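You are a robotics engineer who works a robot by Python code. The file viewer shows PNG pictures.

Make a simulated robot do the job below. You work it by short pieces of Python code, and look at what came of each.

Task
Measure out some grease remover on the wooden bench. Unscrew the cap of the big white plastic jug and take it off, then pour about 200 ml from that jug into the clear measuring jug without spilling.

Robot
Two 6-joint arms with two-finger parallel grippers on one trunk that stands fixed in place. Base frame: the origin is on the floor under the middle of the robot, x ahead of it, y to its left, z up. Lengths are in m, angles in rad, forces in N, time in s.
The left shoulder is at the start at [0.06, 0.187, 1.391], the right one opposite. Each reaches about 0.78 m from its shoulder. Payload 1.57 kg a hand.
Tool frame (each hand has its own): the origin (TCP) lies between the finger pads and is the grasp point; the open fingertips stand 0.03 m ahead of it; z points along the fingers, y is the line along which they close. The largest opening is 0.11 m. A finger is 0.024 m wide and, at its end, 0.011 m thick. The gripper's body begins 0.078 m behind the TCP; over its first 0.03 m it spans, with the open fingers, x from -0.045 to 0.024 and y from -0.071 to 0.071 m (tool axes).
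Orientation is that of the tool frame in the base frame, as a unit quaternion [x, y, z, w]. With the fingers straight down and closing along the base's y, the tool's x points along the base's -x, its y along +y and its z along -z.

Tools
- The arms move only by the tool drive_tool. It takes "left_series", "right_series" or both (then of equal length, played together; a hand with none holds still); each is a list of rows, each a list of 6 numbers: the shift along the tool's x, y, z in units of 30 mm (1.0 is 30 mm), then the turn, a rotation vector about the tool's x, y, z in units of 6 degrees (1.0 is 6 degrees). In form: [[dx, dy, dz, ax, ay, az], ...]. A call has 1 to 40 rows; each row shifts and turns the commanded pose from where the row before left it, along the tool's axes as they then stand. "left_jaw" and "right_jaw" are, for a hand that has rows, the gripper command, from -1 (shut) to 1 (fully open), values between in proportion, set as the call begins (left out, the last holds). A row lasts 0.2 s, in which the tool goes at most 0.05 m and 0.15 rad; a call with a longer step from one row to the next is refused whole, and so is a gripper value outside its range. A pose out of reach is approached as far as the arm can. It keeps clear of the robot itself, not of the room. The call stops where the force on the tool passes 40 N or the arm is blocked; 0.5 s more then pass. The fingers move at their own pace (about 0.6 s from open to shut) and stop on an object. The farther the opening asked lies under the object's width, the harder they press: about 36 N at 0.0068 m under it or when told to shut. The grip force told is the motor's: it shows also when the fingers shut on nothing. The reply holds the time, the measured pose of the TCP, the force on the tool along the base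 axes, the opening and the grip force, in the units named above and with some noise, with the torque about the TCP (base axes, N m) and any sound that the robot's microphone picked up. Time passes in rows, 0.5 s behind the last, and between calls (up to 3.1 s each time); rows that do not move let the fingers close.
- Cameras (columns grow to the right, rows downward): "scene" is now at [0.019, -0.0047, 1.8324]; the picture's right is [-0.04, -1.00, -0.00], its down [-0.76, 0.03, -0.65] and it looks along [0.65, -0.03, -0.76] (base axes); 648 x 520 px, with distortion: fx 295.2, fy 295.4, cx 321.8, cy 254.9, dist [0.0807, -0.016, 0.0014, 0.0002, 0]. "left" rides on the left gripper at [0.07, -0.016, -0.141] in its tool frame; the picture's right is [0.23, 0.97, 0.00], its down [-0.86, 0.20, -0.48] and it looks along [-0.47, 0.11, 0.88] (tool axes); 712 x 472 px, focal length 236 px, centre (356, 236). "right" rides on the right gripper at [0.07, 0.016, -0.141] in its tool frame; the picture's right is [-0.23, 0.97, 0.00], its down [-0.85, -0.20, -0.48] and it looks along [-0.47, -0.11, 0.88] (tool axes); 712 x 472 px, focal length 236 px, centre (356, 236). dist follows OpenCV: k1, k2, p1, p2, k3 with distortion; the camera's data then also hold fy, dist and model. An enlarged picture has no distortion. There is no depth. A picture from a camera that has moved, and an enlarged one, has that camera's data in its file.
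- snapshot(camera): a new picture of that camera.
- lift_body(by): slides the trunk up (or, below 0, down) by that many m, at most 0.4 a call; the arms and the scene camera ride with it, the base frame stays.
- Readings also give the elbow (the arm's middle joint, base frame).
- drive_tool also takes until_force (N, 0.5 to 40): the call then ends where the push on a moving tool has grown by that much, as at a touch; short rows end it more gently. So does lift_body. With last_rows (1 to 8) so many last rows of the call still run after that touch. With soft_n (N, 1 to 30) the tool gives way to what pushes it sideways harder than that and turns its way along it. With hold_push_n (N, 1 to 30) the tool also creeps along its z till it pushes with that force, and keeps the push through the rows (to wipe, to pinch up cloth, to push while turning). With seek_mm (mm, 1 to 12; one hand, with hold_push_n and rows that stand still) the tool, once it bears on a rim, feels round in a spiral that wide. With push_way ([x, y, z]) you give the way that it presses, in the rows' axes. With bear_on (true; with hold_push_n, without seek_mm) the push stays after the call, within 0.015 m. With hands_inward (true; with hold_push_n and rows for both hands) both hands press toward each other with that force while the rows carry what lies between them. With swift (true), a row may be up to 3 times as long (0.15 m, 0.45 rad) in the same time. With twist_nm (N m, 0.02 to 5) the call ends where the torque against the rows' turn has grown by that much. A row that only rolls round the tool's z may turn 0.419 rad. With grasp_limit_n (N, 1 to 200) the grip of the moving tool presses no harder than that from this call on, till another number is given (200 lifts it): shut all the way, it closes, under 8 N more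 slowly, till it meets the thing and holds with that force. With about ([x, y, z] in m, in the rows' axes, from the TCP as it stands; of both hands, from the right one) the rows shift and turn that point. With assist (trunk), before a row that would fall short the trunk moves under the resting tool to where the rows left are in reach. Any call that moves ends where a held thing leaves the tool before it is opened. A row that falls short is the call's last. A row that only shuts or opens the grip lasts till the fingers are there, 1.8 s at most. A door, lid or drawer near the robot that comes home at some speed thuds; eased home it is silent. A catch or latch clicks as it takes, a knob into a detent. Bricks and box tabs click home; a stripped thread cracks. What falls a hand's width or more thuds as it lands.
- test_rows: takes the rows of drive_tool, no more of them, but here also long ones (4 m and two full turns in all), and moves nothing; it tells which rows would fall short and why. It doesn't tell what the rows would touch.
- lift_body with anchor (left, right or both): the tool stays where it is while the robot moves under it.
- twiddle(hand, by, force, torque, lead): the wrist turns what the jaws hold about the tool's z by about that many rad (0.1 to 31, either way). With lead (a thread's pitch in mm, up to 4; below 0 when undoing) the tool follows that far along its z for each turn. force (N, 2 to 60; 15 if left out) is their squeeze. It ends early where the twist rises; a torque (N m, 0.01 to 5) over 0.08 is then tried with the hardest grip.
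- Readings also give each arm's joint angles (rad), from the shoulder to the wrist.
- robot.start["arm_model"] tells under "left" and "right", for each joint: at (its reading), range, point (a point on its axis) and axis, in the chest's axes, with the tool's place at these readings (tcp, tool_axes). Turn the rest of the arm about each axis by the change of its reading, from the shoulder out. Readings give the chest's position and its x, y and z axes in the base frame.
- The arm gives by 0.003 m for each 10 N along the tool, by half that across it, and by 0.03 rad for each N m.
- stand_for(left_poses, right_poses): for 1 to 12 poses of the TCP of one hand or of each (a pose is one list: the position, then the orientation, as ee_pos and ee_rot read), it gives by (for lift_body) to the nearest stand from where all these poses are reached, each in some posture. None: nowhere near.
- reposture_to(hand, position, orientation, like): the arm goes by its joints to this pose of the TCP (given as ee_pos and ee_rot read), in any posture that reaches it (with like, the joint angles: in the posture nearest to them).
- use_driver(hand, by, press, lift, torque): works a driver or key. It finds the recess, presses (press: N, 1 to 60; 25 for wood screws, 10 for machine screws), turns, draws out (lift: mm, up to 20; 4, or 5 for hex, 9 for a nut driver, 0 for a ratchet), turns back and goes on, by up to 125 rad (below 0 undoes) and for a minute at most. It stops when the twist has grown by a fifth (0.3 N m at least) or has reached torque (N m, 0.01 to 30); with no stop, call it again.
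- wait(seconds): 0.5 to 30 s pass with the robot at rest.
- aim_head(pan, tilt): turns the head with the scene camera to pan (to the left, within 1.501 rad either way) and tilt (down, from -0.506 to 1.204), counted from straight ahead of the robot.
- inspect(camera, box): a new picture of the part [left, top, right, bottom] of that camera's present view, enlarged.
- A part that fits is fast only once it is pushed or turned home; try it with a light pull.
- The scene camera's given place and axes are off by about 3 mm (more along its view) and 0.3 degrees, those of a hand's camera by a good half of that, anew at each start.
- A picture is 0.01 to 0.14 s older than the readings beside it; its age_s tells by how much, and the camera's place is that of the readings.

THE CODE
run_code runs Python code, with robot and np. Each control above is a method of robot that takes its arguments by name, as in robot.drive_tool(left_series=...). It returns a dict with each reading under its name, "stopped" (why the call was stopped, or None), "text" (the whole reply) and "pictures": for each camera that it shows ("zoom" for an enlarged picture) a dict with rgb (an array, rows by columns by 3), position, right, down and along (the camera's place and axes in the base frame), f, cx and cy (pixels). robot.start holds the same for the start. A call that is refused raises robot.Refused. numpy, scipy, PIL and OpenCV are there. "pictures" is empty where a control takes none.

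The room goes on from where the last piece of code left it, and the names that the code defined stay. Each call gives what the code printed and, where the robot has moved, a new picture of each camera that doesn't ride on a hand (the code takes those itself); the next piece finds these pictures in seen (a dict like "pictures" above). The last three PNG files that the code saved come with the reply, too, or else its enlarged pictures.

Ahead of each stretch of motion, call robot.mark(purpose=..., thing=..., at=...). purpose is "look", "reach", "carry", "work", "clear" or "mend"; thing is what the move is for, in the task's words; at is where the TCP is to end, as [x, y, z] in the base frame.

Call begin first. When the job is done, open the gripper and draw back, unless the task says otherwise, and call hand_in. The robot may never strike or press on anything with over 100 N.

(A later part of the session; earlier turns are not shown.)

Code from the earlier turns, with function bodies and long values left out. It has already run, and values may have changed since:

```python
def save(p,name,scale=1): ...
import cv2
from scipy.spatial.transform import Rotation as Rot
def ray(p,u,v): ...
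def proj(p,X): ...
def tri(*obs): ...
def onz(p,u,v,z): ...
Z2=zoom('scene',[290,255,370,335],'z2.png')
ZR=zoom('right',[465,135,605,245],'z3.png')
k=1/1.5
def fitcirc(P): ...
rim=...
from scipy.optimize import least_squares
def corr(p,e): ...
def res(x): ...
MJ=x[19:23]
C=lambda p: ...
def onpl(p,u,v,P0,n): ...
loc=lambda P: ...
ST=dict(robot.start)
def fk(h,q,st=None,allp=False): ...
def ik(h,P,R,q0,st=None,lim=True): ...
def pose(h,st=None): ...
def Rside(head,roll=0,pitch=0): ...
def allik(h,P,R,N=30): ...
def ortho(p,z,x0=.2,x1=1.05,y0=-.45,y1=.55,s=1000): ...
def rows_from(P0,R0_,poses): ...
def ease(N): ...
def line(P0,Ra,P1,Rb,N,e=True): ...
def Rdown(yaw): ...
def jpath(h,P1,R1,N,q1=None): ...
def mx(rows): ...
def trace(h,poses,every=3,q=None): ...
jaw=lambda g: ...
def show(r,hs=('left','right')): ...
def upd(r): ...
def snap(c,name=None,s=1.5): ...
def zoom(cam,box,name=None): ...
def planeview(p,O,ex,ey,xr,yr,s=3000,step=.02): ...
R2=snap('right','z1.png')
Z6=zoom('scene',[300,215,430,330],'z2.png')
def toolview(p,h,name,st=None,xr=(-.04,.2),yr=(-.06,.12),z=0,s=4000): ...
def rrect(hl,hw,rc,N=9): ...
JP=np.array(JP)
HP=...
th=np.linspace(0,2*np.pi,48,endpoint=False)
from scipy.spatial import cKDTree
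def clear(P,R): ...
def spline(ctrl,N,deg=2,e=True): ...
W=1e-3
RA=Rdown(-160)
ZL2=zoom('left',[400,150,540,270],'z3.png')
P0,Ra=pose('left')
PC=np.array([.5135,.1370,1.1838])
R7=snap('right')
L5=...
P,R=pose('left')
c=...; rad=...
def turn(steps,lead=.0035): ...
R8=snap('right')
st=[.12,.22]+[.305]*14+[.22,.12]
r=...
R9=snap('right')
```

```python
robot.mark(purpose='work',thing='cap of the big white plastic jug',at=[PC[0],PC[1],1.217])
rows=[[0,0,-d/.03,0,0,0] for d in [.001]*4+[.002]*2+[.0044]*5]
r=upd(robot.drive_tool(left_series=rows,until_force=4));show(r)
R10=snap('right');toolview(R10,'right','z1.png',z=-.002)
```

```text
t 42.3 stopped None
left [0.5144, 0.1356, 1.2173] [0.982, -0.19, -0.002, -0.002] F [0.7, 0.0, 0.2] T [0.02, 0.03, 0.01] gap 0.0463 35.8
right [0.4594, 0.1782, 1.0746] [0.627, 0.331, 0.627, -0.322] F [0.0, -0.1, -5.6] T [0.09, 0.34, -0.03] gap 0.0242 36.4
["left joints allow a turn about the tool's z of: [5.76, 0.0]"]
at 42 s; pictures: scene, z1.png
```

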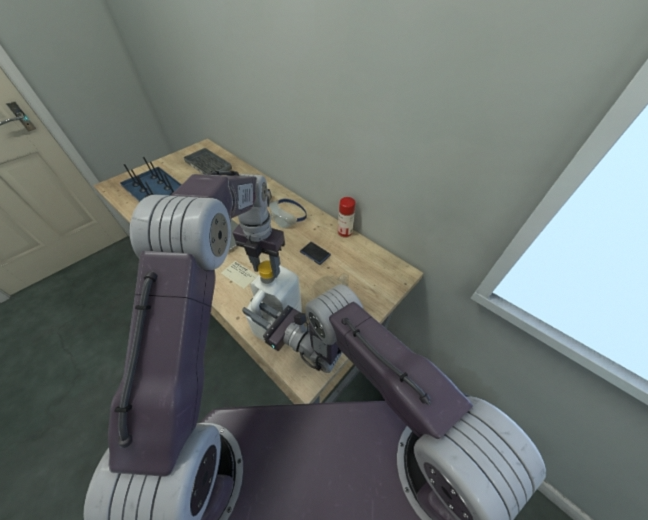

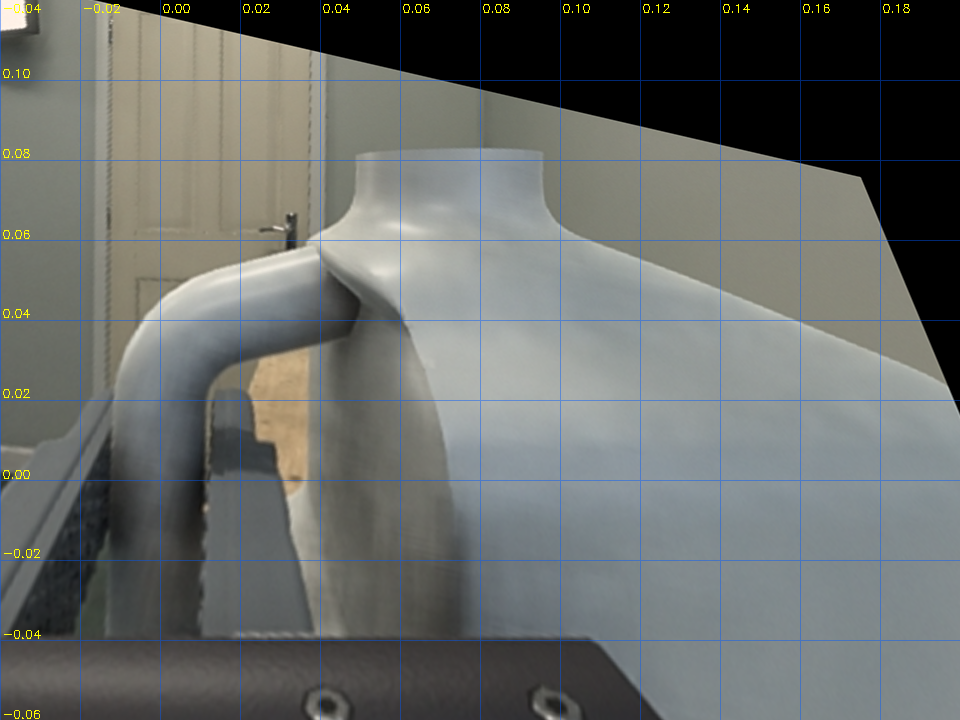

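```python
JP=JP[JP[:,0]<=.083]
LIP=np.array([.082,.0915,-.002])
# interior model
g=.002;gx,gy,gz=np.meshgrid(np.arange(-.165,.082,g)+g/2,np.arange(-.086,.086,g)+g/2,np.arange(-.058,.058,g)+g/2,indexing='ij')
f=np.clip((gx-.033)/.031,0,1);hl=.0855-.066*f;hw=.0565-.037*f;rc=.018+.0015*f
ins=np.hypot(np.maximum(abs(gy)-(hl-rc),0),np.maximum(abs(gz)-(hw-rc),0))<=rc
V=np.c_[gx[ins],gy[ins]+.0705]
for t in range(80,126,3):
    c_,s_=np.cos(np.radians(t)),np.sin(np.radians(t));v=V[:,0]*c_-V[:,1]*s_;vl=LIP[0]*c_-(LIP[1]-.0015)*s_
    m=v<vl;print(t,round(m.sum()*g**3*1e6),'lever',(V[m,0]*s_+V[m,1]*c_).mean().round(3),end=' | ')
print()
HPd=52
def lippose(L,head,t):
    R=Rside(head,t);return np.array(L)-R@LIP,R
ap=Rside(HPd)[:,1];npd=Rside(HPd)[:,2];MC=np.r_[MJ[:2],0]
P0=np.array([.459,.178,1.075]);R0r=Rside(55,0);L0_=P0+R0r@LIP;print(L0_,(L0_-MC)@ap,(L0_-MC)@npd)
Wt=2e-3
def lp(al,nn,z,h,t): return [*(MC+al*ap+nn*npd+[0,0,z]),h*W,t*Wt]
ctrl=[[*L0_,55*W,0],[*(L0_+[0,0,.035]),55*W,0],lp(-.09,.11,1.2,55,20),lp(-.06,.0,1.185,HPd,48),lp(-.02,0,1.16,HPd,75)]
pp=[lippose(v[:3],v[3]/W,v[4]/Wt) for v in spline(ctrl,30)]
print([(float(clear(*p)[0]),float(clear(*p)[1]),float((JP@p[1].T+p[0])[:,2].min().round(3))) for p in pp]);qq=trace('right',pp)
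for t,z in [(80,1.15),(85,1.143),(90,1.136),(95,1.13),(100,1.124),(105,1.119),(110,1.114),(115,1.11),(120,1.105)]:
    p=lippose(MC-.015*ap+[0,0,z],HPd,t);print(t,clear(*p),p[0],ik('right',*p,qq))
ZL3=zoom('left',[420,20,600,200],'z1.png');zoom('scene',[240,250,300,300],'z2.png')
```

```text
80 2126 lever -0.047 | 83 1945 lever -0.051 | 86 1768 lever -0.055 | 89 1591 lever -0.059 | 92 1414 lever -0.062 | 95 1238 lever -0.065 | 98 1059 lever -0.067 | 101 879 lever -0.066 | 104 698 lever -0.062 | 107 525 lever -0.054 | 110 404 lever -0.05 | 113 313 lever -0.049 | 116 243 lever -0.05 | 119 189 lever -0.053 | 122 145 lever -0.057 | 125 108 lever -0.061 | 
[0.5328 0.1239 1.157 ] -0.10818164638272418 0.1300984790932044
[(0.033, 0.052, 0.909), (0.033, 0.052, 0.911), (0.033, 0.052, 0.915), (0.033, 0.051, 0.92), (0.032, 0.051, 0.926), (0.033, 0.052, 0.932), (0.032, 0.056, 0.937), (0.033, 0.061, 0.939), (0.033, 0.068, 0.939), (0.032, 0.074, 0.94), (0.03, 0.08, 0.941), (0.028, 0.084, 0.942), (0.027, 0.089, 0.944), (0.026, 0.093, 0.946), (0.024, 0.097, 0.948), (0.019, 0.102, 0.951), (0.018, 0.107, 0.954), (0.019, 0.111, 0.959), (0.021, 0.115, 0.964), (0.022, 0.119, 0.971), (0.023, 0.122, 0.979), (0.024, 0.124, 0.987), (0.024, 0.126, 0.995), (0.024, 0.125, 1.003), (0.025, 0.124, 1.011), (0.025, 0.124, 1.018), (0.025, 0.123, 1.024), (0.025, 0.123, 1.028), (0.025, 0.122, 1.031), (0.025, 0.122, 1.032)]
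0 [0.459  0.178  1.0759] [0.57 0.82 0.  ] [-0.57  1.67  0.    1.5   2.75  1.6  -0.01] 0.0
3 [0.4586 0.1778 1.0882] [0.57 0.82 0.  ] [-0.57  1.63  0.    1.56  2.75  1.61 -0.01] 0.0
6 [0.4544 0.1754 1.1155] [0.57 0.82 0.  ] [-0.57  1.53  0.    1.69  2.75  1.64  0.05] 0.0
9 [0.443  0.1645 1.1441] [0.58 0.82 0.  ] [-0.56  1.43  0.    1.85  2.74  1.7   0.23] 0.0
12 [0.4282 0.1414 1.1633] [0.58 0.81 0.  ] [-0.52  1.37  0.    2.01  2.71  1.79  0.36] 0.0
15 [0.4137 0.1132 1.1781] [0.6 0.8 0. ] [-0.46  1.33  0.    2.16  2.65  1.88  0.46] 0.0
18 [0.4076 0.0853 1.1937] [0.61 0.79 0.  ] [-0.37  1.29  0.    2.26  2.55  1.93  0.58] 0.0
21 [0.4147 0.0615 1.2091] [0.61 0.79 0.  ] [-0.26  1.24  0.    2.31  2.45  1.9   0.75] 0.0
24 [0.4285 0.0441 1.2202] [0.62 0.79 0.  ] [-0.17  1.19  0.    2.31  2.37  1.84  0.94] 0.0
27 [0.4398 0.034  1.2261] [0.62 0.79 0.  ] [-0.12  1.16  0.    2.29  2.33  1.79  1.06] 0.0
29 [0.4424 0.032  1.2272] [0.62 0.79 0.  ] [-0.11  1.15  0.    2.29  2.32  1.78  1.09] 0.0
80 (np.float64(0.021), np.float64(0.116)) [0.4512 0.0251 1.2259] (array([-0.077 ,  1.1511,  0.    ,  2.2562,  2.2929,  1.7509,  1.1978]), np.float64(4.08320747763159e-09))
85 (np.float64(0.02), np.float64(0.114)) [0.4567 0.0208 1.227 ] (array([-0.0579,  1.1444,  0.    ,  2.2399,  2.2768,  1.7322,  1.2995]), np.float64(4.891712297081049e-13))
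90 (np.float64(0.018), np.float64(0.112)) [0.4628 0.0161 1.2275] (array([-0.0378,  1.1404,  0.    ,  2.2195,  2.2596,  1.713 ,  1.4027]), np.float64(9.812077771306138e-11))
95 (np.float64(0.017), np.float64(0.111)) [0.4693 0.011  1.2283] (array([-0.0171,  1.1357,  0.    ,  2.1973,  2.2418,  1.6928,  1.5084]), np.float64(3.794709334050871e-09))
100 (np.float64(0.017), np.float64(0.109)) [0.4763 0.0055 1.2283] (array([0.0039, 1.1343, 0.    , 2.1708, 2.2233, 1.6727, 1.6155]), np.float64(1.628740384679563e-14))
105 (np.float64(0.018), np.float64(0.108)) [ 0.4836 -0.0002  1.2286] (array([0.0249, 1.1329, 0.    , 2.1423, 2.2046, 1.6523, 1.7249]), np.float64(1.33345328518886e-12))
110 (np.float64(0.019), np.float64(0.107)) [ 0.4913 -0.0063  1.228 ] (array([0.0457, 1.1354, 0.    , 2.1095, 2.1856, 1.6327, 1.8354]), np.float64(5.583147055188258e-11))
115 (np.float64(0.022), np.float64(0.106)) [ 0.4993 -0.0125  1.2276] (array([0.0659, 1.1384, 0.    , 2.0748, 2.1667, 1.6131, 1.9477]), np.float64(1.2813893301980888e-09))
120 (np.float64(0.025), np.float64(0.104)) [ 0.5075 -0.0189  1.2252] (array([0.0856, 1.1491, 0.    , 2.0337, 2.148 , 1.5954, 2.0598]), np.float64(1.9900987811523867e-08))
at 42 s; pictures: z1.png, z2.png
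```

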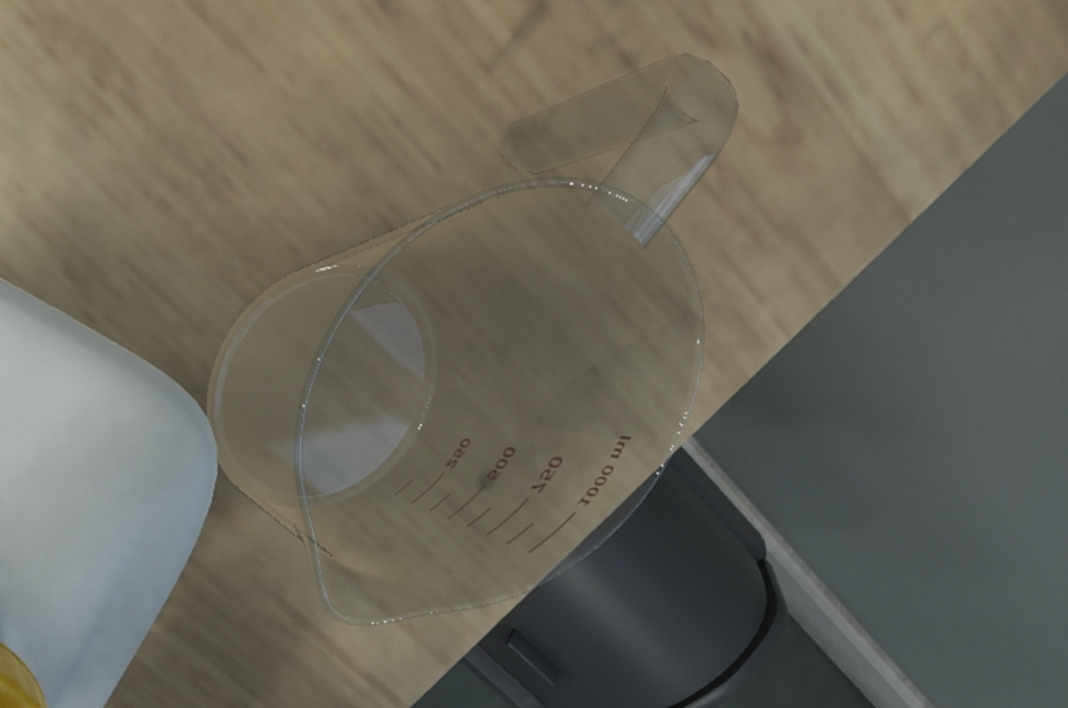

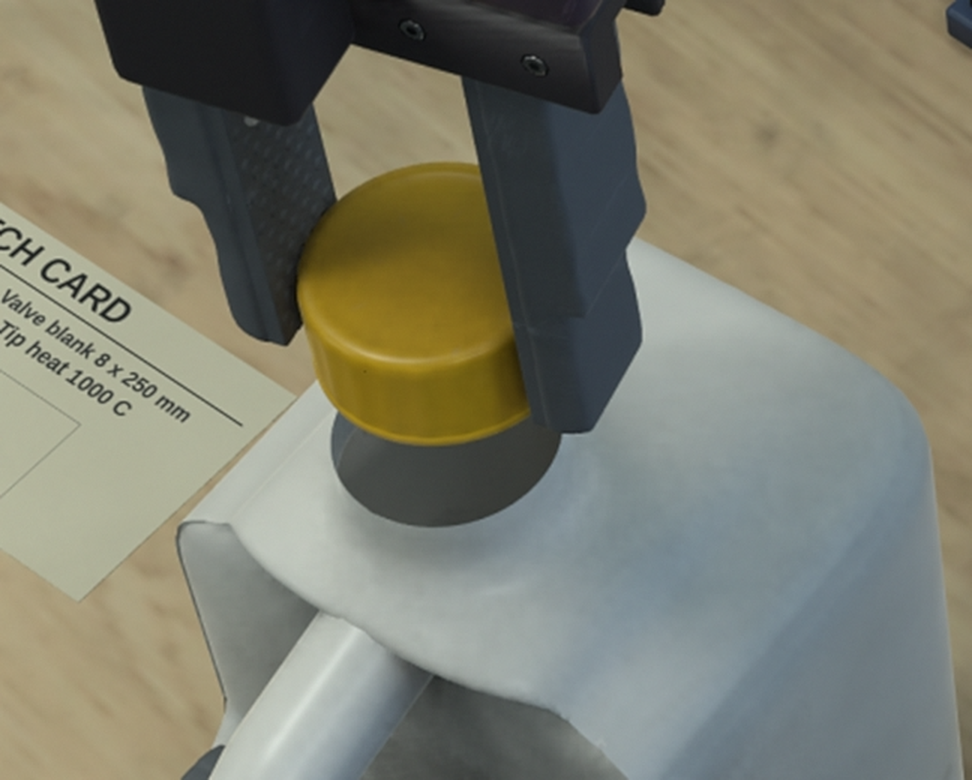

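```python
rim['ZL2']=(ZL2,[(300,308),(362,243),(460,192),(545,179),(640,203),(703,272),(718,350),(672,466),(604,535),(450,587)])
rim['ZL3']=(ZL3,[(318,360),(375,268),(470,197),(572,184),(665,222),(701,342),(685,425),(620,520)])
rim['Z6']=(Z6,[(129,515),(150,455),(200,418),(250,410),(379,510),(365,560),(335,594)])
def rr_(x):
    out=[]
    for p,pts in rim.values():
        q=C(p)
        for u,v in pts:
            o,d=ray(q,u*k,v*k);P=o+d*(x[2]-o[2])/d[2];out.append(np.hypot(P[0]-x[0],P[1]-x[1])-x[3])
    return out
s=least_squares(rr_,MJ);print(s.x,np.std(s.fun))
for nm,(p,pts) in rim.items(): print(nm,fitcirc([onz(C(p),u*k,v*k,s.x[2]) for u,v in pts]))
print('spout',tri((C(ZL3),340*k,620*k),(C(ZR),828*k,178*k),(C(Z2),372*k,508*k),(C(R2),80*k,622*k)))
for nm,a1,a2,a3 in [(125,(286,188),(315,389),(395,496)),(250,(308,197),(327,410),(412,504)),(500,(358,212),(353,454),(448,519)),(1000,(463,246),(405,546),(529,552))]:
    print(nm,tri((C(ZR),a1[0]*k,a1[1]*k),(C(ZL2),a2[0]*k,a2[1]*k),(C(ZL3),a3[0]*k,a3[1]*k)))
ctrl=[[*L0_,55*W,0],[*(L0_+[0,0,.04]),55*W,0],lp(-.09,.11,1.215,55,20),lp(-.055,.0,1.2,HPd,47),lp(-.02,0,1.178,HPd,66)]
vv=spline(ctrl,28);pp=[lippose(v[:3],v[3]/W,v[4]/Wt) for v in vv]
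print([(round(v[4]/Wt),float(np.linalg.norm(v[:2]-MC[:2]).round(3)),float(clear(*p)[0])) for p,v in zip(pp,vv)])
PL0=np.array([.5144,.1356,1.2173]);PW=np.array([.535,.275,1.2]);PK=np.array([.512,.215,.9385])
print([ik('left',p,Rdown(y),ST['left_joint angles']) for p,y in [(PW,145),(PK,140)]])
LH=np.r_[HP,[[x_,y_,z_] for x_ in (-.024,.024) for y_ in (-.045,.045) for z_ in np.linspace(-.07,.033,6)]]
def clr2(pl,pr): return round(float(cKDTree(np.r_[JP,HP]@pr[1].T+pr[0]).query(LH@pl[1].T+pl[0])[0].min()),3)
print([clr2((PW,Rdown(145)),p) for p in pp])
print([clr2((np.r_[PK[:2],z],Rdown(140)),pp[-1]) for z in np.linspace(.94,1.2,8)])
```

```text
[ 0.5378 -0.0438  1.0487  0.0583] 0.001561292072236194
Z2 (array([ 0.5386, -0.0453]), np.float64(0.0588), np.float64(0.0004))
ZR (array([ 0.5387, -0.0443]), np.float64(0.0587), np.float64(0.0003))
ZL (array([ 0.5387, -0.0454]), np.float64(0.0585), np.float64(0.0002))
ZL2 (array([ 0.5356, -0.0437]), np.float64(0.0585), np.float64(0.0003))
ZL3 (array([ 0.5363, -0.0403]), np.float64(0.0583), np.float64(0.0005))
Z6 (array([ 0.5404, -0.0453]), np.float64(0.0577), np.float64(0.0003))
spout (array([ 0.4776, -0.0059,  1.0346]), [0.0042, 0.0151, 0.009, 0.0213])
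125 (array([ 0.492 , -0.0693,  0.9251]), [0.0026, 0.0014, 0.0027])
250 (array([ 0.4911, -0.07  ,  0.9406]), [0.003, 0.0014, 0.0029])
500 (array([ 0.4895, -0.071 ,  0.9709]), [0.0026, 0.0016, 0.0028])
1000 (array([ 0.4865, -0.0729,  1.0252]), [0.0024, 0.0015, 0.0023])
[(0, 0.169, 0.033), (0, 0.169, 0.033), (0, 0.169, 0.033), (0, 0.169, 0.033), (1, 0.168, 0.032), (2, 0.167, 0.032), (4, 0.164, 0.032), (7, 0.16, 0.033), (11, 0.154, 0.034), (16, 0.145, 0.034), (20, 0.136, 0.033), (23, 0.125, 0.032), (27, 0.115, 0.031), (30, 0.104, 0.031), (33, 0.094, 0.026), (36, 0.084, 0.024), (39, 0.075, 0.023), (42, 0.066, 0.025), (46, 0.058, 0.027), (49, 0.051, 0.028), (53, 0.044, 0.028), (56, 0.038, 0.028), (59, 0.033, 0.028), (61, 0.029, 0.028), (63, 0.025, 0.028), (65, 0.022, 0.028), (66, 0.021, 0.028), (66, 0.02, 0.028)]
[(array([ 0.1775,  0.9093,  0.    ,  1.1835, -0.0015,  1.0474,  2.3539]), np.float64(1.3129145791077917e-09)), (array([ 0.056 ,  1.5074,  0.    ,  1.0643, -0.0027,  0.5686,  2.3897]), np.float64(3.2597405437480835e-13))]
[0.057, 0.055, 0.052, 0.047, 0.042, 0.036, 0.031, 0.03, 0.034, 0.041, 0.05, 0.061, 0.071, 0.082, 0.09, 0.096, 0.103, 0.109, 0.115, 0.12, 0.125, 0.129, 0.132, 0.133, 0.134, 0.135, 0.135, 0.135]
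[0.057, 0.057, 0.057, 0.057, 0.057, 0.057, 0.062, 0.077]
at 42 s; pictures: none, as the robot has not moved
```

```python
MC=np.array([.538,-.0445,0])
PW=np.array([.545,.292,1.205])
pl1=[(v[:3],Rdown(v[3]/1e-4)) for v in spline([[*PL0,158.2e-4],[.525,.2,1.235,152e-4],[*PW,146e-4]],9)]
pl2=[pl1[-1]]*8+[(v[:3],Rdown(v[3]/1e-4)) for v in spline([[*PW,146e-4],[.53,.27,1.07,143e-4],[PK[0],PK[1],1.0,140e-4],[PK[0],PK[1],.952,140e-4]],20)]
cl=[clr2(a_,b_) for a_,b_ in zip(pl2,pp)];print(cl);assert min(cl)>.035
robot.mark(purpose='carry',thing='cap of the big white plastic jug',at=PK.tolist())
r=upd(robot.drive_tool(left_series=rows_from(PL0,Rdown(158.2),pl1)));show(r)
assert r['stopped'] is None
Z11=zoom('scene',[245,255,290,300],'z3.png')
rl=rows_from(*pl1[-1],pl2);rr=rows_from(P0,R0r,pp);t_=robot.test_rows(left_series=rl,right_series=rr)['text'];print(t_,mx(rl),mx(rr))
assert 'every row' in t_
robot.mark(purpose='carry',thing='big white plastic jug',at=pp[-1][0].tolist())
r=upd(robot.drive_tool(left_series=rl,right_series=rr));show(r);print(pp[-1][0],Rot.from_matrix(pp[-1][1]).as_quat())
R11=snap('right','z1.png');L8=snap('left','z2.png')
```

```text
[0.074, 0.072, 0.069, 0.064, 0.06, 0.055, 0.052, 0.051, 0.054, 0.06, 0.067, 0.071, 0.066, 0.065, 0.068, 0.074, 0.078, 0.08, 0.08, 0.076, 0.07, 0.065, 0.061, 0.059, 0.058, 0.058, 0.057, 0.057]
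t 44.7 stopped None
left [0.5431, 0.2922, 1.2042] [0.956, -0.292, -0.001, 0.0] F [-0.1, 0.2, -0.2] T [-0.03, -0.06, 0.01] gap 0.0463 35.7
right [0.4594, 0.1783, 1.0745] [0.628, 0.331, 0.627, -0.322] F [-0.3, -0.1, -6.4] T [0.07, 0.35, -0.04] gap 0.0242 36.6
["left joints allow a turn about the tool's z of: [5.236, -0.524]"]
every row is in reach (np.float64(0.0202), np.float64(0.01)) (np.float64(0.0134), np.float64(0.075))
t 50.7 stopped None
left [0.5106, 0.2149, 0.9505] [0.94, -0.342, 0.0, -0.001] F [0.1, -0.1, 0.5] T [0.0, 0.01, 0.0] gap 0.0463 36.0
right [0.4346, 0.0367, 1.2277] [0.702, -0.084, 0.367, -0.605] F [-0.6, 0.8, -8.2] T [-0.23, -0.3, -0.03] gap 0.0242 35.8
["left joints allow a turn about the tool's z of: [5.411, -0.524]", "right joints allow a turn about the tool's z of: [2.094, -3.84]"]
[0.4351 0.0377 1.2282] [ 0.7018 -0.0862  0.3642 -0.6061]
at 51 s; pictures: scene, z3.png, z1.png, z2.png
```

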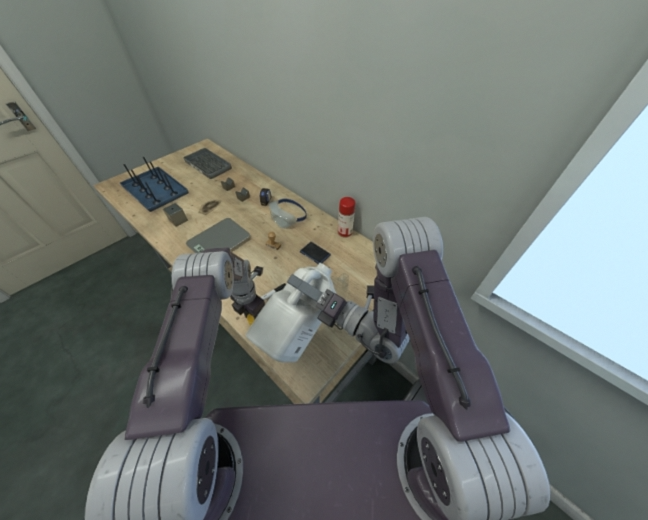

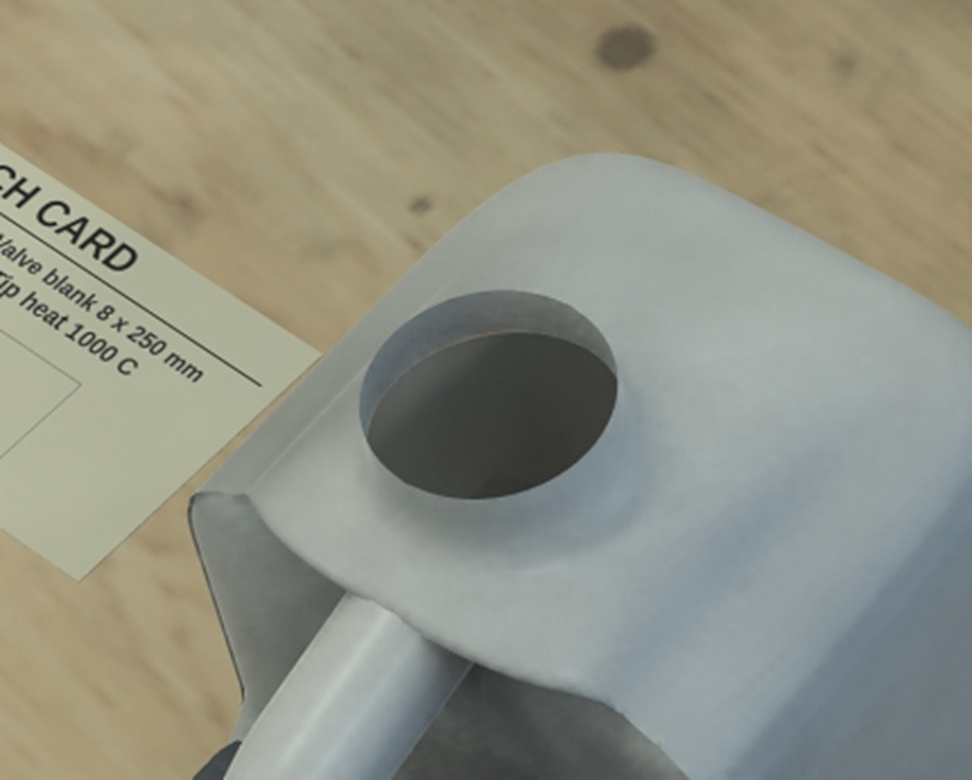

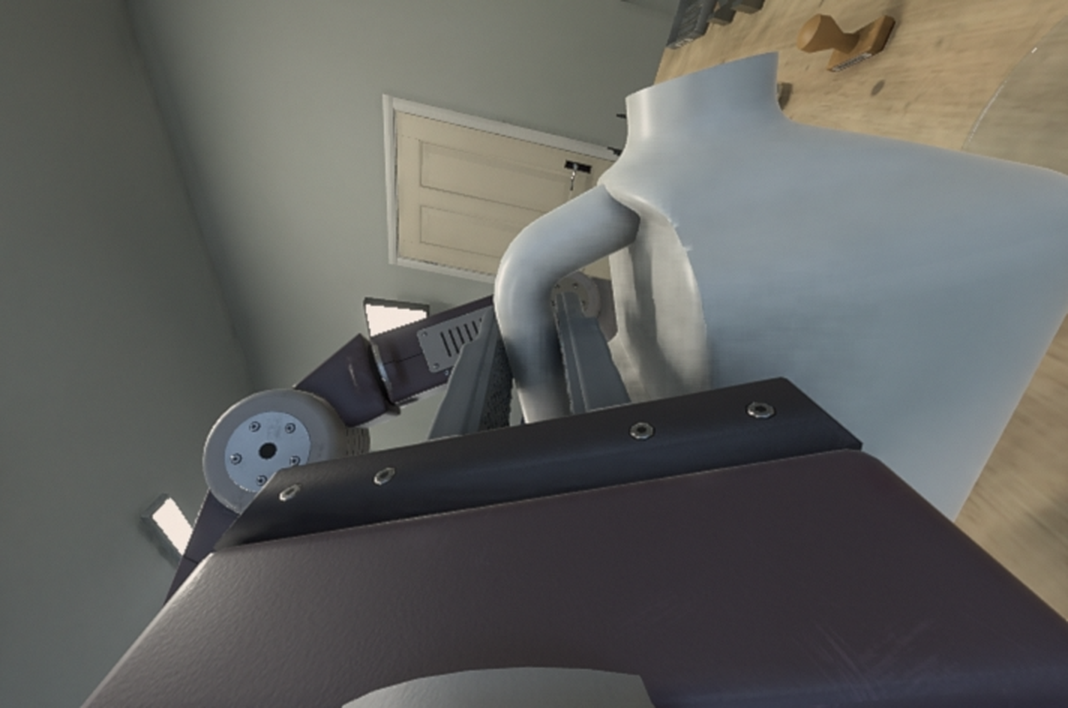

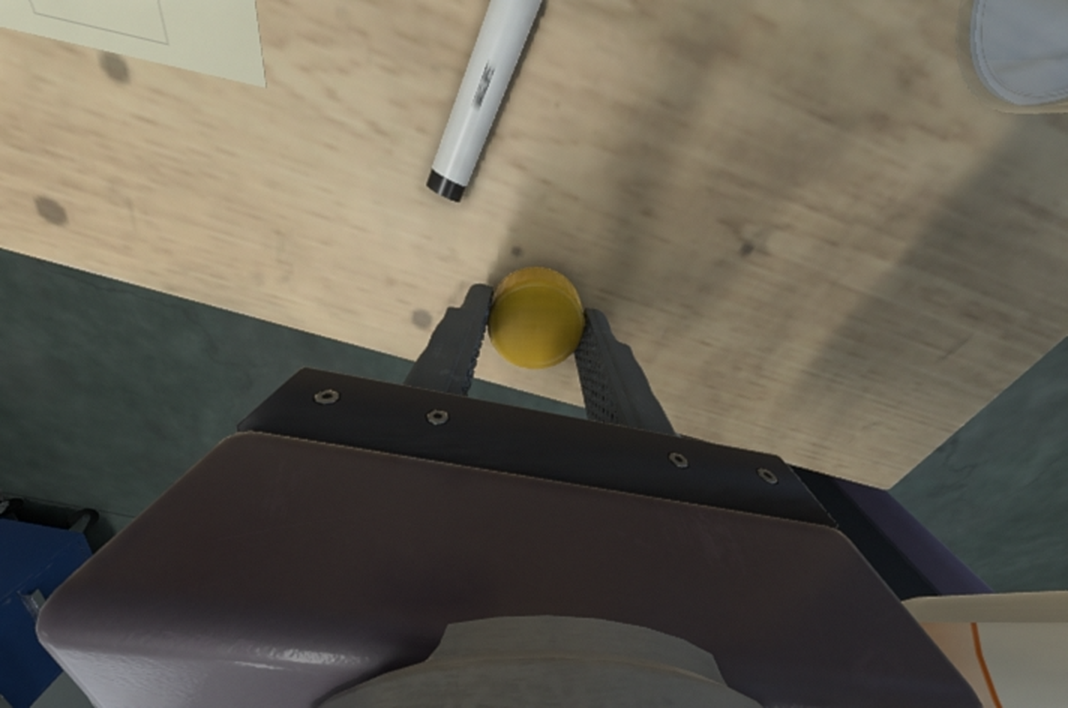

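```python
PV=np.array([.535,.185,1.03]);RV=Rot.from_rotvec(np.radians(38)*np.array([-1.,0,0])).as_matrix()@Rdown(140)
def campose(P,R,h='left'):
    ax={'left':([.07,-.016,-.141],[.23,.97,0],[-.86,.2,-.48],[-.47,.11,.88])}[h]
    return dict(position=P+R@ax[0],right=R@ax[1],down=R@ax[2],along=R@ax[3],f=236,cx=356,cy=236)
cp=campose(PV,RV);print(RV[:,2],cp['position'],proj(cp,[MC+[0,0,z] for z in (.91,1.05,1.13)]),ik('left',PV,RV,ST['left_joint angles']))
uv=proj(cp,[MC+[0,0,z] for z in (.91,1.05,1.13)])
robot.mark(purpose='carry',thing='cap of the big white plastic jug',at=PK.tolist())
r=upd(robot.drive_tool(left_series=[[0,0,d/.03,0,0,0] for d in [.003,.003]+[.0015]*9],until_force=2.5));show(r)
L9=snap('left','z1.png')
P,R=pose('left');R=Rdown(140)
w=Rot.from_matrix(R.T@RV).as_rotvec()
pv=[(v[:3],R@Rot.from_rotvec(w*v[3]/.08).as_matrix()) for v in spline([[*P,0],[P[0],P[1],P[2]+.06,0],[*PV,.08]],14)]
print([clr2(p,pp[-1]) for p in pv],[clr2(pv[-1],lippose(MC-.015*ap+[0,0,1.125],HPd,t)) for t in (90,110)],mx(rows_from(P,R,pv)),robot.test_rows(left_series=rows_from(P,R,pv))['text'])
```

```text
[ 0.     -0.6157 -0.788 ] [0.5989 0.246  1.1613] [[420.4927 123.6998]
 [533.8233  85.4333]
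 [672.4443  38.6275]] (array([0.2979, 1.5351, 0.    , 0.7779, 0.6971, 1.158 , 1.748 ]), np.float64(5.59299187098121e-08))
t 53.8 stopped stopped in row 11 (left hand): the force on the tool changed by as much as was asked; the commanded pose now lies on the row's line, as far along as the tool got
left [0.5114, 0.2134, 0.9322] [0.94, -0.342, 0.0, -0.001] F [-1.0, 0.4, 1.1] T [-0.03, 0.05, 0.02] gap 0.0463 36.4
right [0.4344, 0.037, 1.2279] [0.703, -0.086, 0.365, -0.605] F [0.5, -1.0, -8.0] T [-0.24, -0.32, 0.0] gap 0.0242 36.0
["left joints allow a turn about the tool's z of: [5.411, -0.524]", "stopped in row 11 (left hand): the force on the tool changed by as much as was asked; the commanded pose now lies on the row's line, as far along as the tool got"]
[0.056, 0.056, 0.057, 0.058, 0.061, 0.063, 0.068, 0.073, 0.078, 0.083, 0.081, 0.079, 0.077, 0.076] [0.078, 0.093] (np.float64(0.0122), np.float64(0.088)) every row is in reach
at 54 s; pictures: scene, z1.png
```

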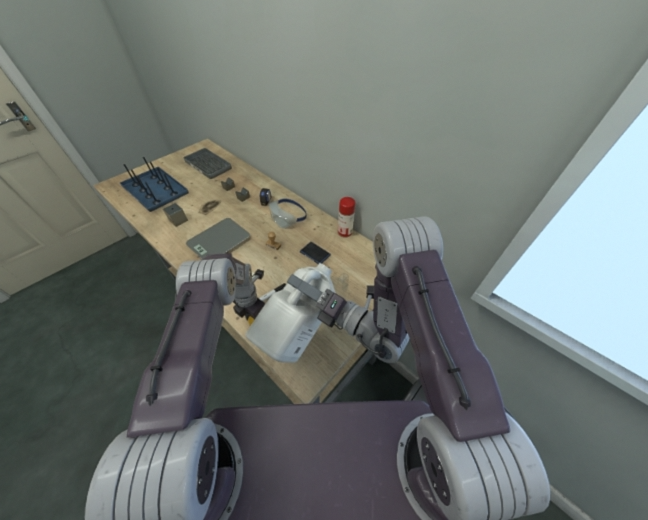

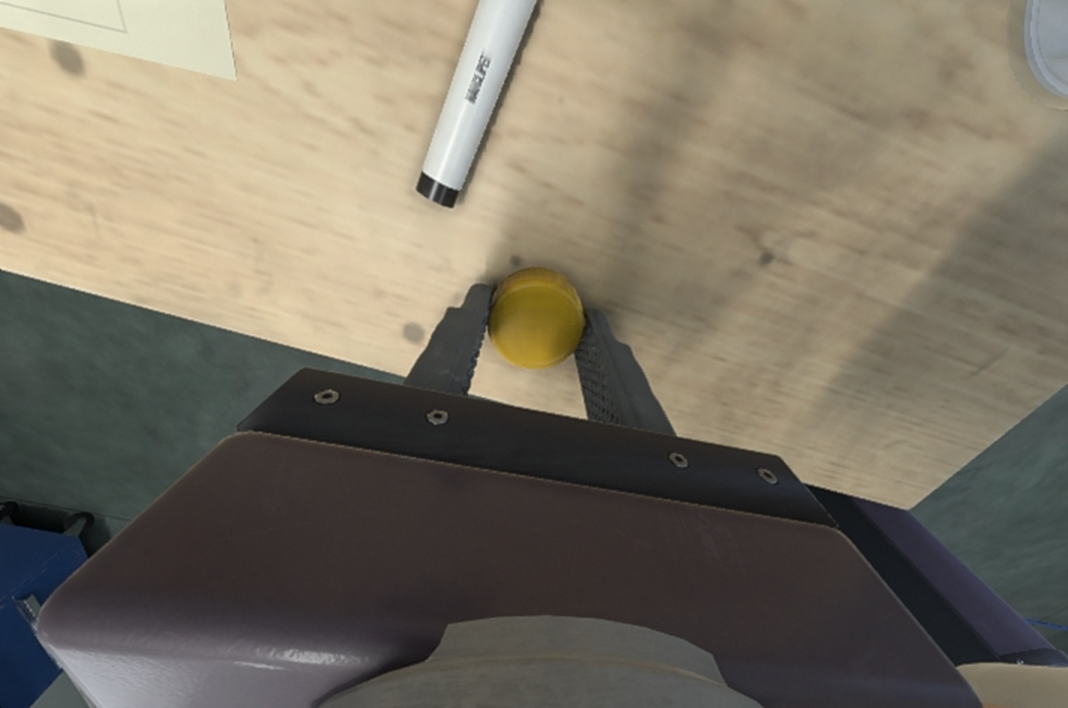

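```python
RV=Rot.from_rotvec(np.radians(42)*np.array([-.985,-.17,0])).as_matrix()@Rdown(135)
cp=campose(PV,RV);print(cp['position'],proj(cp,[MC+[0,0,z] for z in (.91,1.05,1.13)]))
w=Rot.from_matrix(R.T@RV).as_rotvec()
pv=[(v[:3],R@Rot.from_rotvec(w*v[3]/.08).as_matrix()) for v in spline([[*P,0],[P[0],P[1],P[2]+.075,0],[*PV,.08]],14)]
cl=[clr2(p,pp[-1]) for p in pv];print(cl);t_=robot.test_rows(left_series=rows_from(P,R,pv))['text'];assert 'every row' in t_ and min(cl)>.04
robot.mark(purpose='clear',thing='cap of the big white plastic jug',at=PV.tolist())
r=upd(robot.drive_tool(left_series=[[0]*6],left_jaw=jaw(.07)));show(r,['left'])
r=upd(robot.drive_tool(left_series=rows_from(P,R,pv)));show(r)
L10=snap('left','z1.png')
uv=proj(L10,[MC+[.052*np.cos(t),.052*np.sin(t),z] for t in th for z in (.9,.965)]);lo=uv.min(0)-8;hi=uv.max(0)+8;BOX=[*lo,*hi];print(BOX)
ZE=zoom('left',BOX,'z2.png')
uv=proj(L10,[MC+[.06*np.cos(t),.06*np.sin(t),z] for t in th for z in (1.04,1.17)]);lo=np.maximum(uv.min(0),0);hi=np.minimum(uv.max(0),[712,472]);BOX2=[*lo,*hi]
ZE2=zoom('left',BOX2,'z3.png')
```

```text
[0.5777 0.2519 1.1669] [[415.2002 137.7781]
 [516.624   81.5901]
 [641.9882  12.1393]]
[0.056, 0.056, 0.056, 0.057, 0.059, 0.061, 0.064, 0.069, 0.074, 0.08, 0.082, 0.08, 0.078, 0.077]
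t 54.3 stopped None
left [0.5106, 0.2153, 0.9332] [0.94, -0.342, 0.0, -0.001] F [0.3, -0.5, 0.2] T [0.0, -0.02, -0.02] gap 0.0703 0.0
["left joints allow a turn about the tool's z of: [5.411, -0.524]"]
t 57.4 stopped None
left [0.5344, 0.1862, 1.0318] [0.863, -0.359, 0.189, 0.301] F [0.6, -0.7, -0.3] T [-0.01, -0.01, 0.0] gap 0.0703 0.0
right [0.4347, 0.0381, 1.2291] [0.703, -0.086, 0.365, -0.605] F [0.1, 0.5, -8.7] T [-0.21, -0.33, -0.05] gap 0.0242 35.7
["left joints allow a turn about the tool's z of: [4.363, -1.571]"]
[np.float64(375.2546627759038), np.float64(68.67444348315743), np.float64(478.7158361241433), np.float64(179.7012234806552)]
at 57 s; pictures: scene, z1.png, z2.png, z3.png
```

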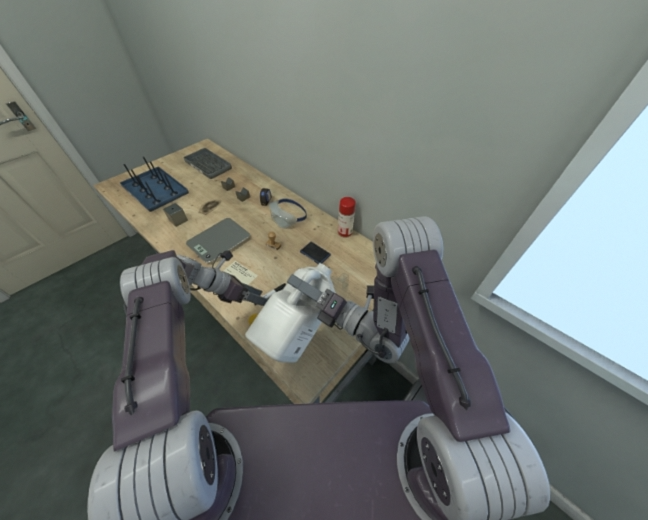

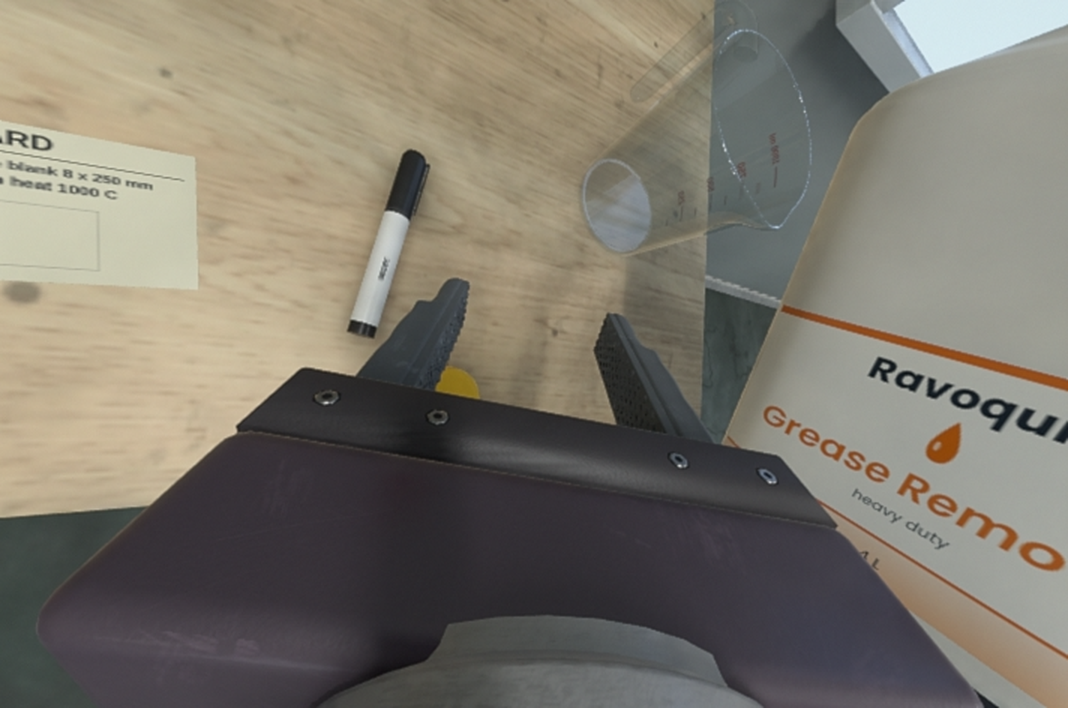

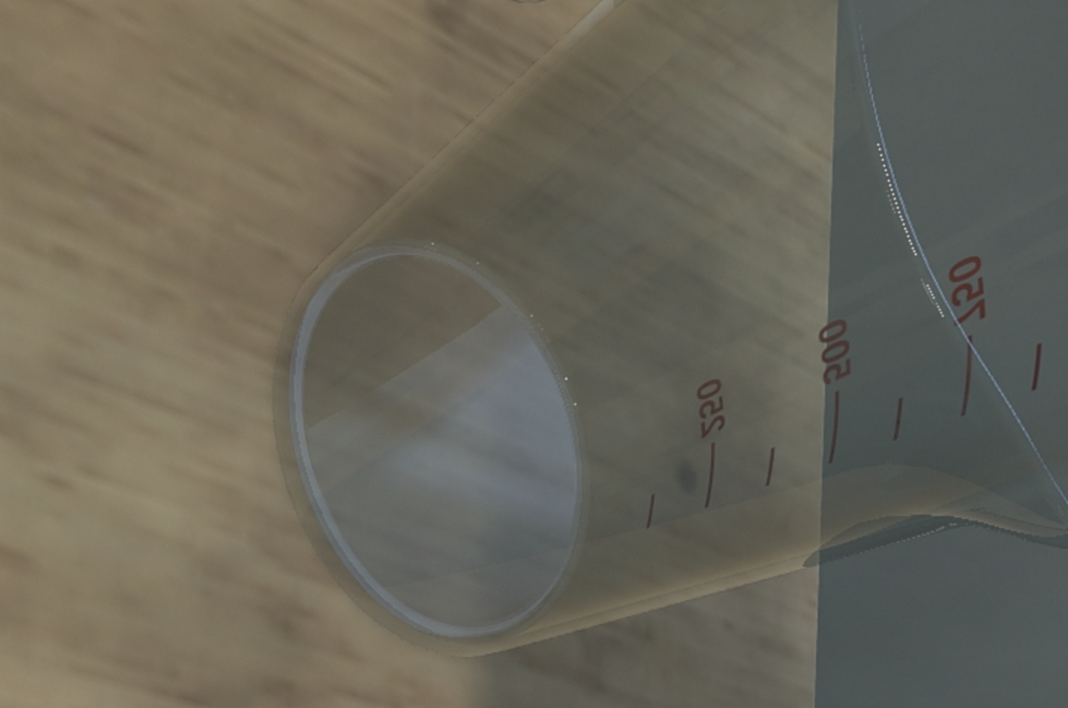

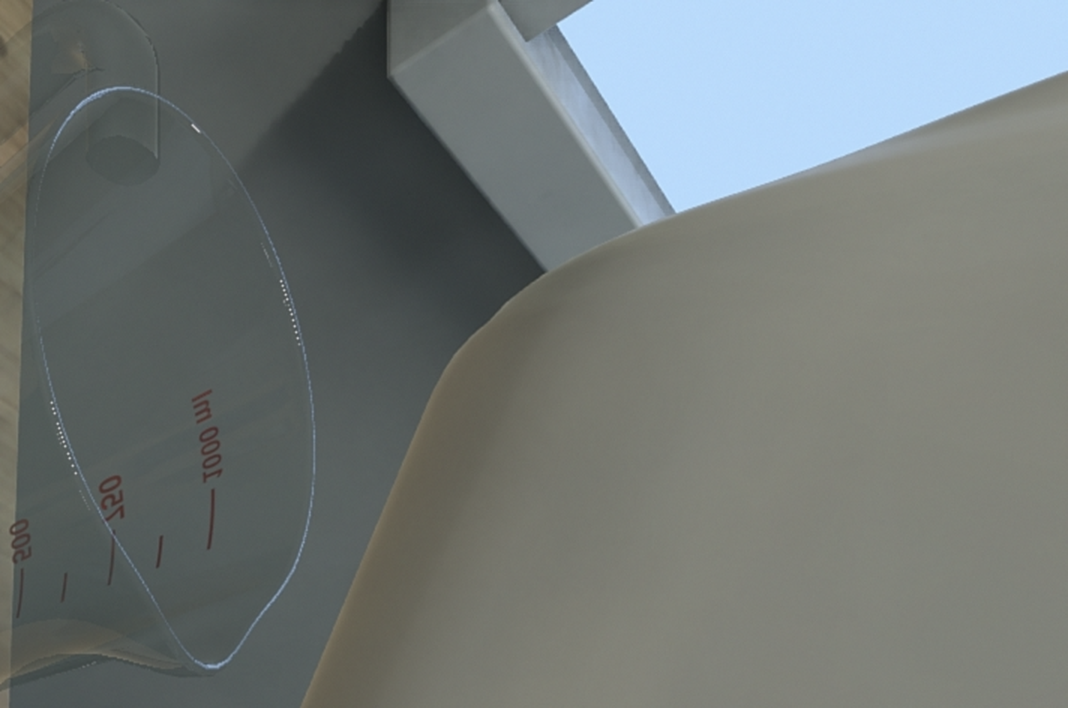

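```python
BOX=[375,68,479,180]
ze=C(ZE)
bp=[(297,385),(312,305),(355,262),(410,247),(490,280),(555,365),(581,470),(570,565),(520,625),(460,636),(385,596),(320,500)]
z0=0.904
cb,rb,e_=fitcirc([onz(ze,u*k,v*k,z0) for u,v in bp]);print(cb,rb,e_)
rz=lambda z:rb+(z-z0)*(.0573-rb)/.143
def onwall(p,u,v,far=True):
    o,d=ray(p,u,v);ts=np.linspace(.2,.6,8000);Pp=o+ts[:,None]*d;ins=np.linalg.norm(Pp[:,:2]-cb,axis=1)<rz(Pp[:,2]);return Pp[ins][-1 if far else 0]
tk=[onwall(ze,u*k,v*k) for u,v in [(648,527),(707,506),(768,485),(831,462),(896,439)]];print(np.array(tk))
VZ=np.polyfit([125,250,375,500,625],[t[2] for t in tk],2);print('z(0),z(200)',np.polyval(VZ,[0,200]))
def ring(Vm,az,dr=0):
    z=np.polyval(VZ,Vm);return proj(ze,np.c_[cb[0]+(rz(z)+dr)*np.cos(az),cb[1]+(rz(z)+dr)*np.sin(az),np.full(len(az),z)])
Hh,Ww=ZE['rgb'].shape[:2]
def mask(pts):
    m=np.zeros((Hh,Ww),np.uint8);cv2.fillConvexPoly(m,cv2.convexHull(np.int32(pts)),1);return m>0
mB=mask(ring(0,th,-.004));mAll=mask(np.r_[ring(0,th),ring(700,th)]);mOut=np.zeros((Hh,Ww),bool);mOut[20:300,10:150]=True
def norm(p):
    I=p['rgb'].astype(np.float32);return I*(ZE['rgb'][mOut].mean(0)/I[mOut].mean(0))
def change(p,q):
    D=cv2.GaussianBlur(norm(p)-norm(q),(0,0),2.5);D=np.abs(D).max(2);return round(float(D[mB].mean()),2),round(float(np.percentile(D[mAll],99)),2)
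zl=lambda t:np.interp(t,[66,75,80,85,90,95,100,105,110,115,125],[1.178,1.16,1.15,1.142,1.135,1.128,1.122,1.116,1.11,1.106,1.10])
al=lambda t:np.interp(t,[66,85],[-.02,-.015])
ppose=lambda t:lippose(MC+al(t)*ap+[0,0,zl(t)],HPd,t)
TH=66.;LOG=[]
def tilt(t1,N,e=False,still=0):
    global TH
    s=ease(N) if e else np.arange(1,N+1)/N
    rows=rows_from(*ppose(TH),[ppose(TH+(t1-TH)*x) for x in s])+[[0]*6]*still
    r=upd(robot.drive_tool(right_series=rows));TH=t1;return r
def state():
    P,R=pose('right');L=P+R@LIP-MC;return np.array([L@ap,L@npd,L[2],np.degrees(np.arctan2(R[:,0]@ap,R[2,0]))])
def rec(r):
    z=zoom('left',BOX);LOG.append(dict(t=r['t'],th=TH,z=z,r=r));return z
print(change(zoom('left',BOX),ZE))
robot.mark(purpose='work',thing='pour from the big white plastic jug into the clear measuring jug',at=ppose(107)[0].tolist())
r=tilt(82,12,e=True);prev=rec(r);print(TH,state(),r['right_force'],r['right_ft_torque'],change(prev,ZE),r['stopped'])
save(prev,'z1.png',1.5);snap('left','z2.png');R12=snap('right','z3.png')
```

```text
[ 0.5367 -0.0427] 0.0457 0.0005
[[ 0.4939 -0.0632  0.9256]
 [ 0.4929 -0.0641  0.9413]
 [ 0.4919 -0.0647  0.9563]
 [ 0.491  -0.0656  0.9707]
 [ 0.4901 -0.0663  0.9846]]
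z(0),z(200) [0.9094 0.9351]
(1.52, 15.19)
82 [-0.0155 -0.0019  1.1474 81.8156] [0.2, -0.3, -8.9] [-0.36, -0.46, 0.01] (1.35, 13.0) None
at 60 s; pictures: scene, z1.png, z2.png, z3.png
```

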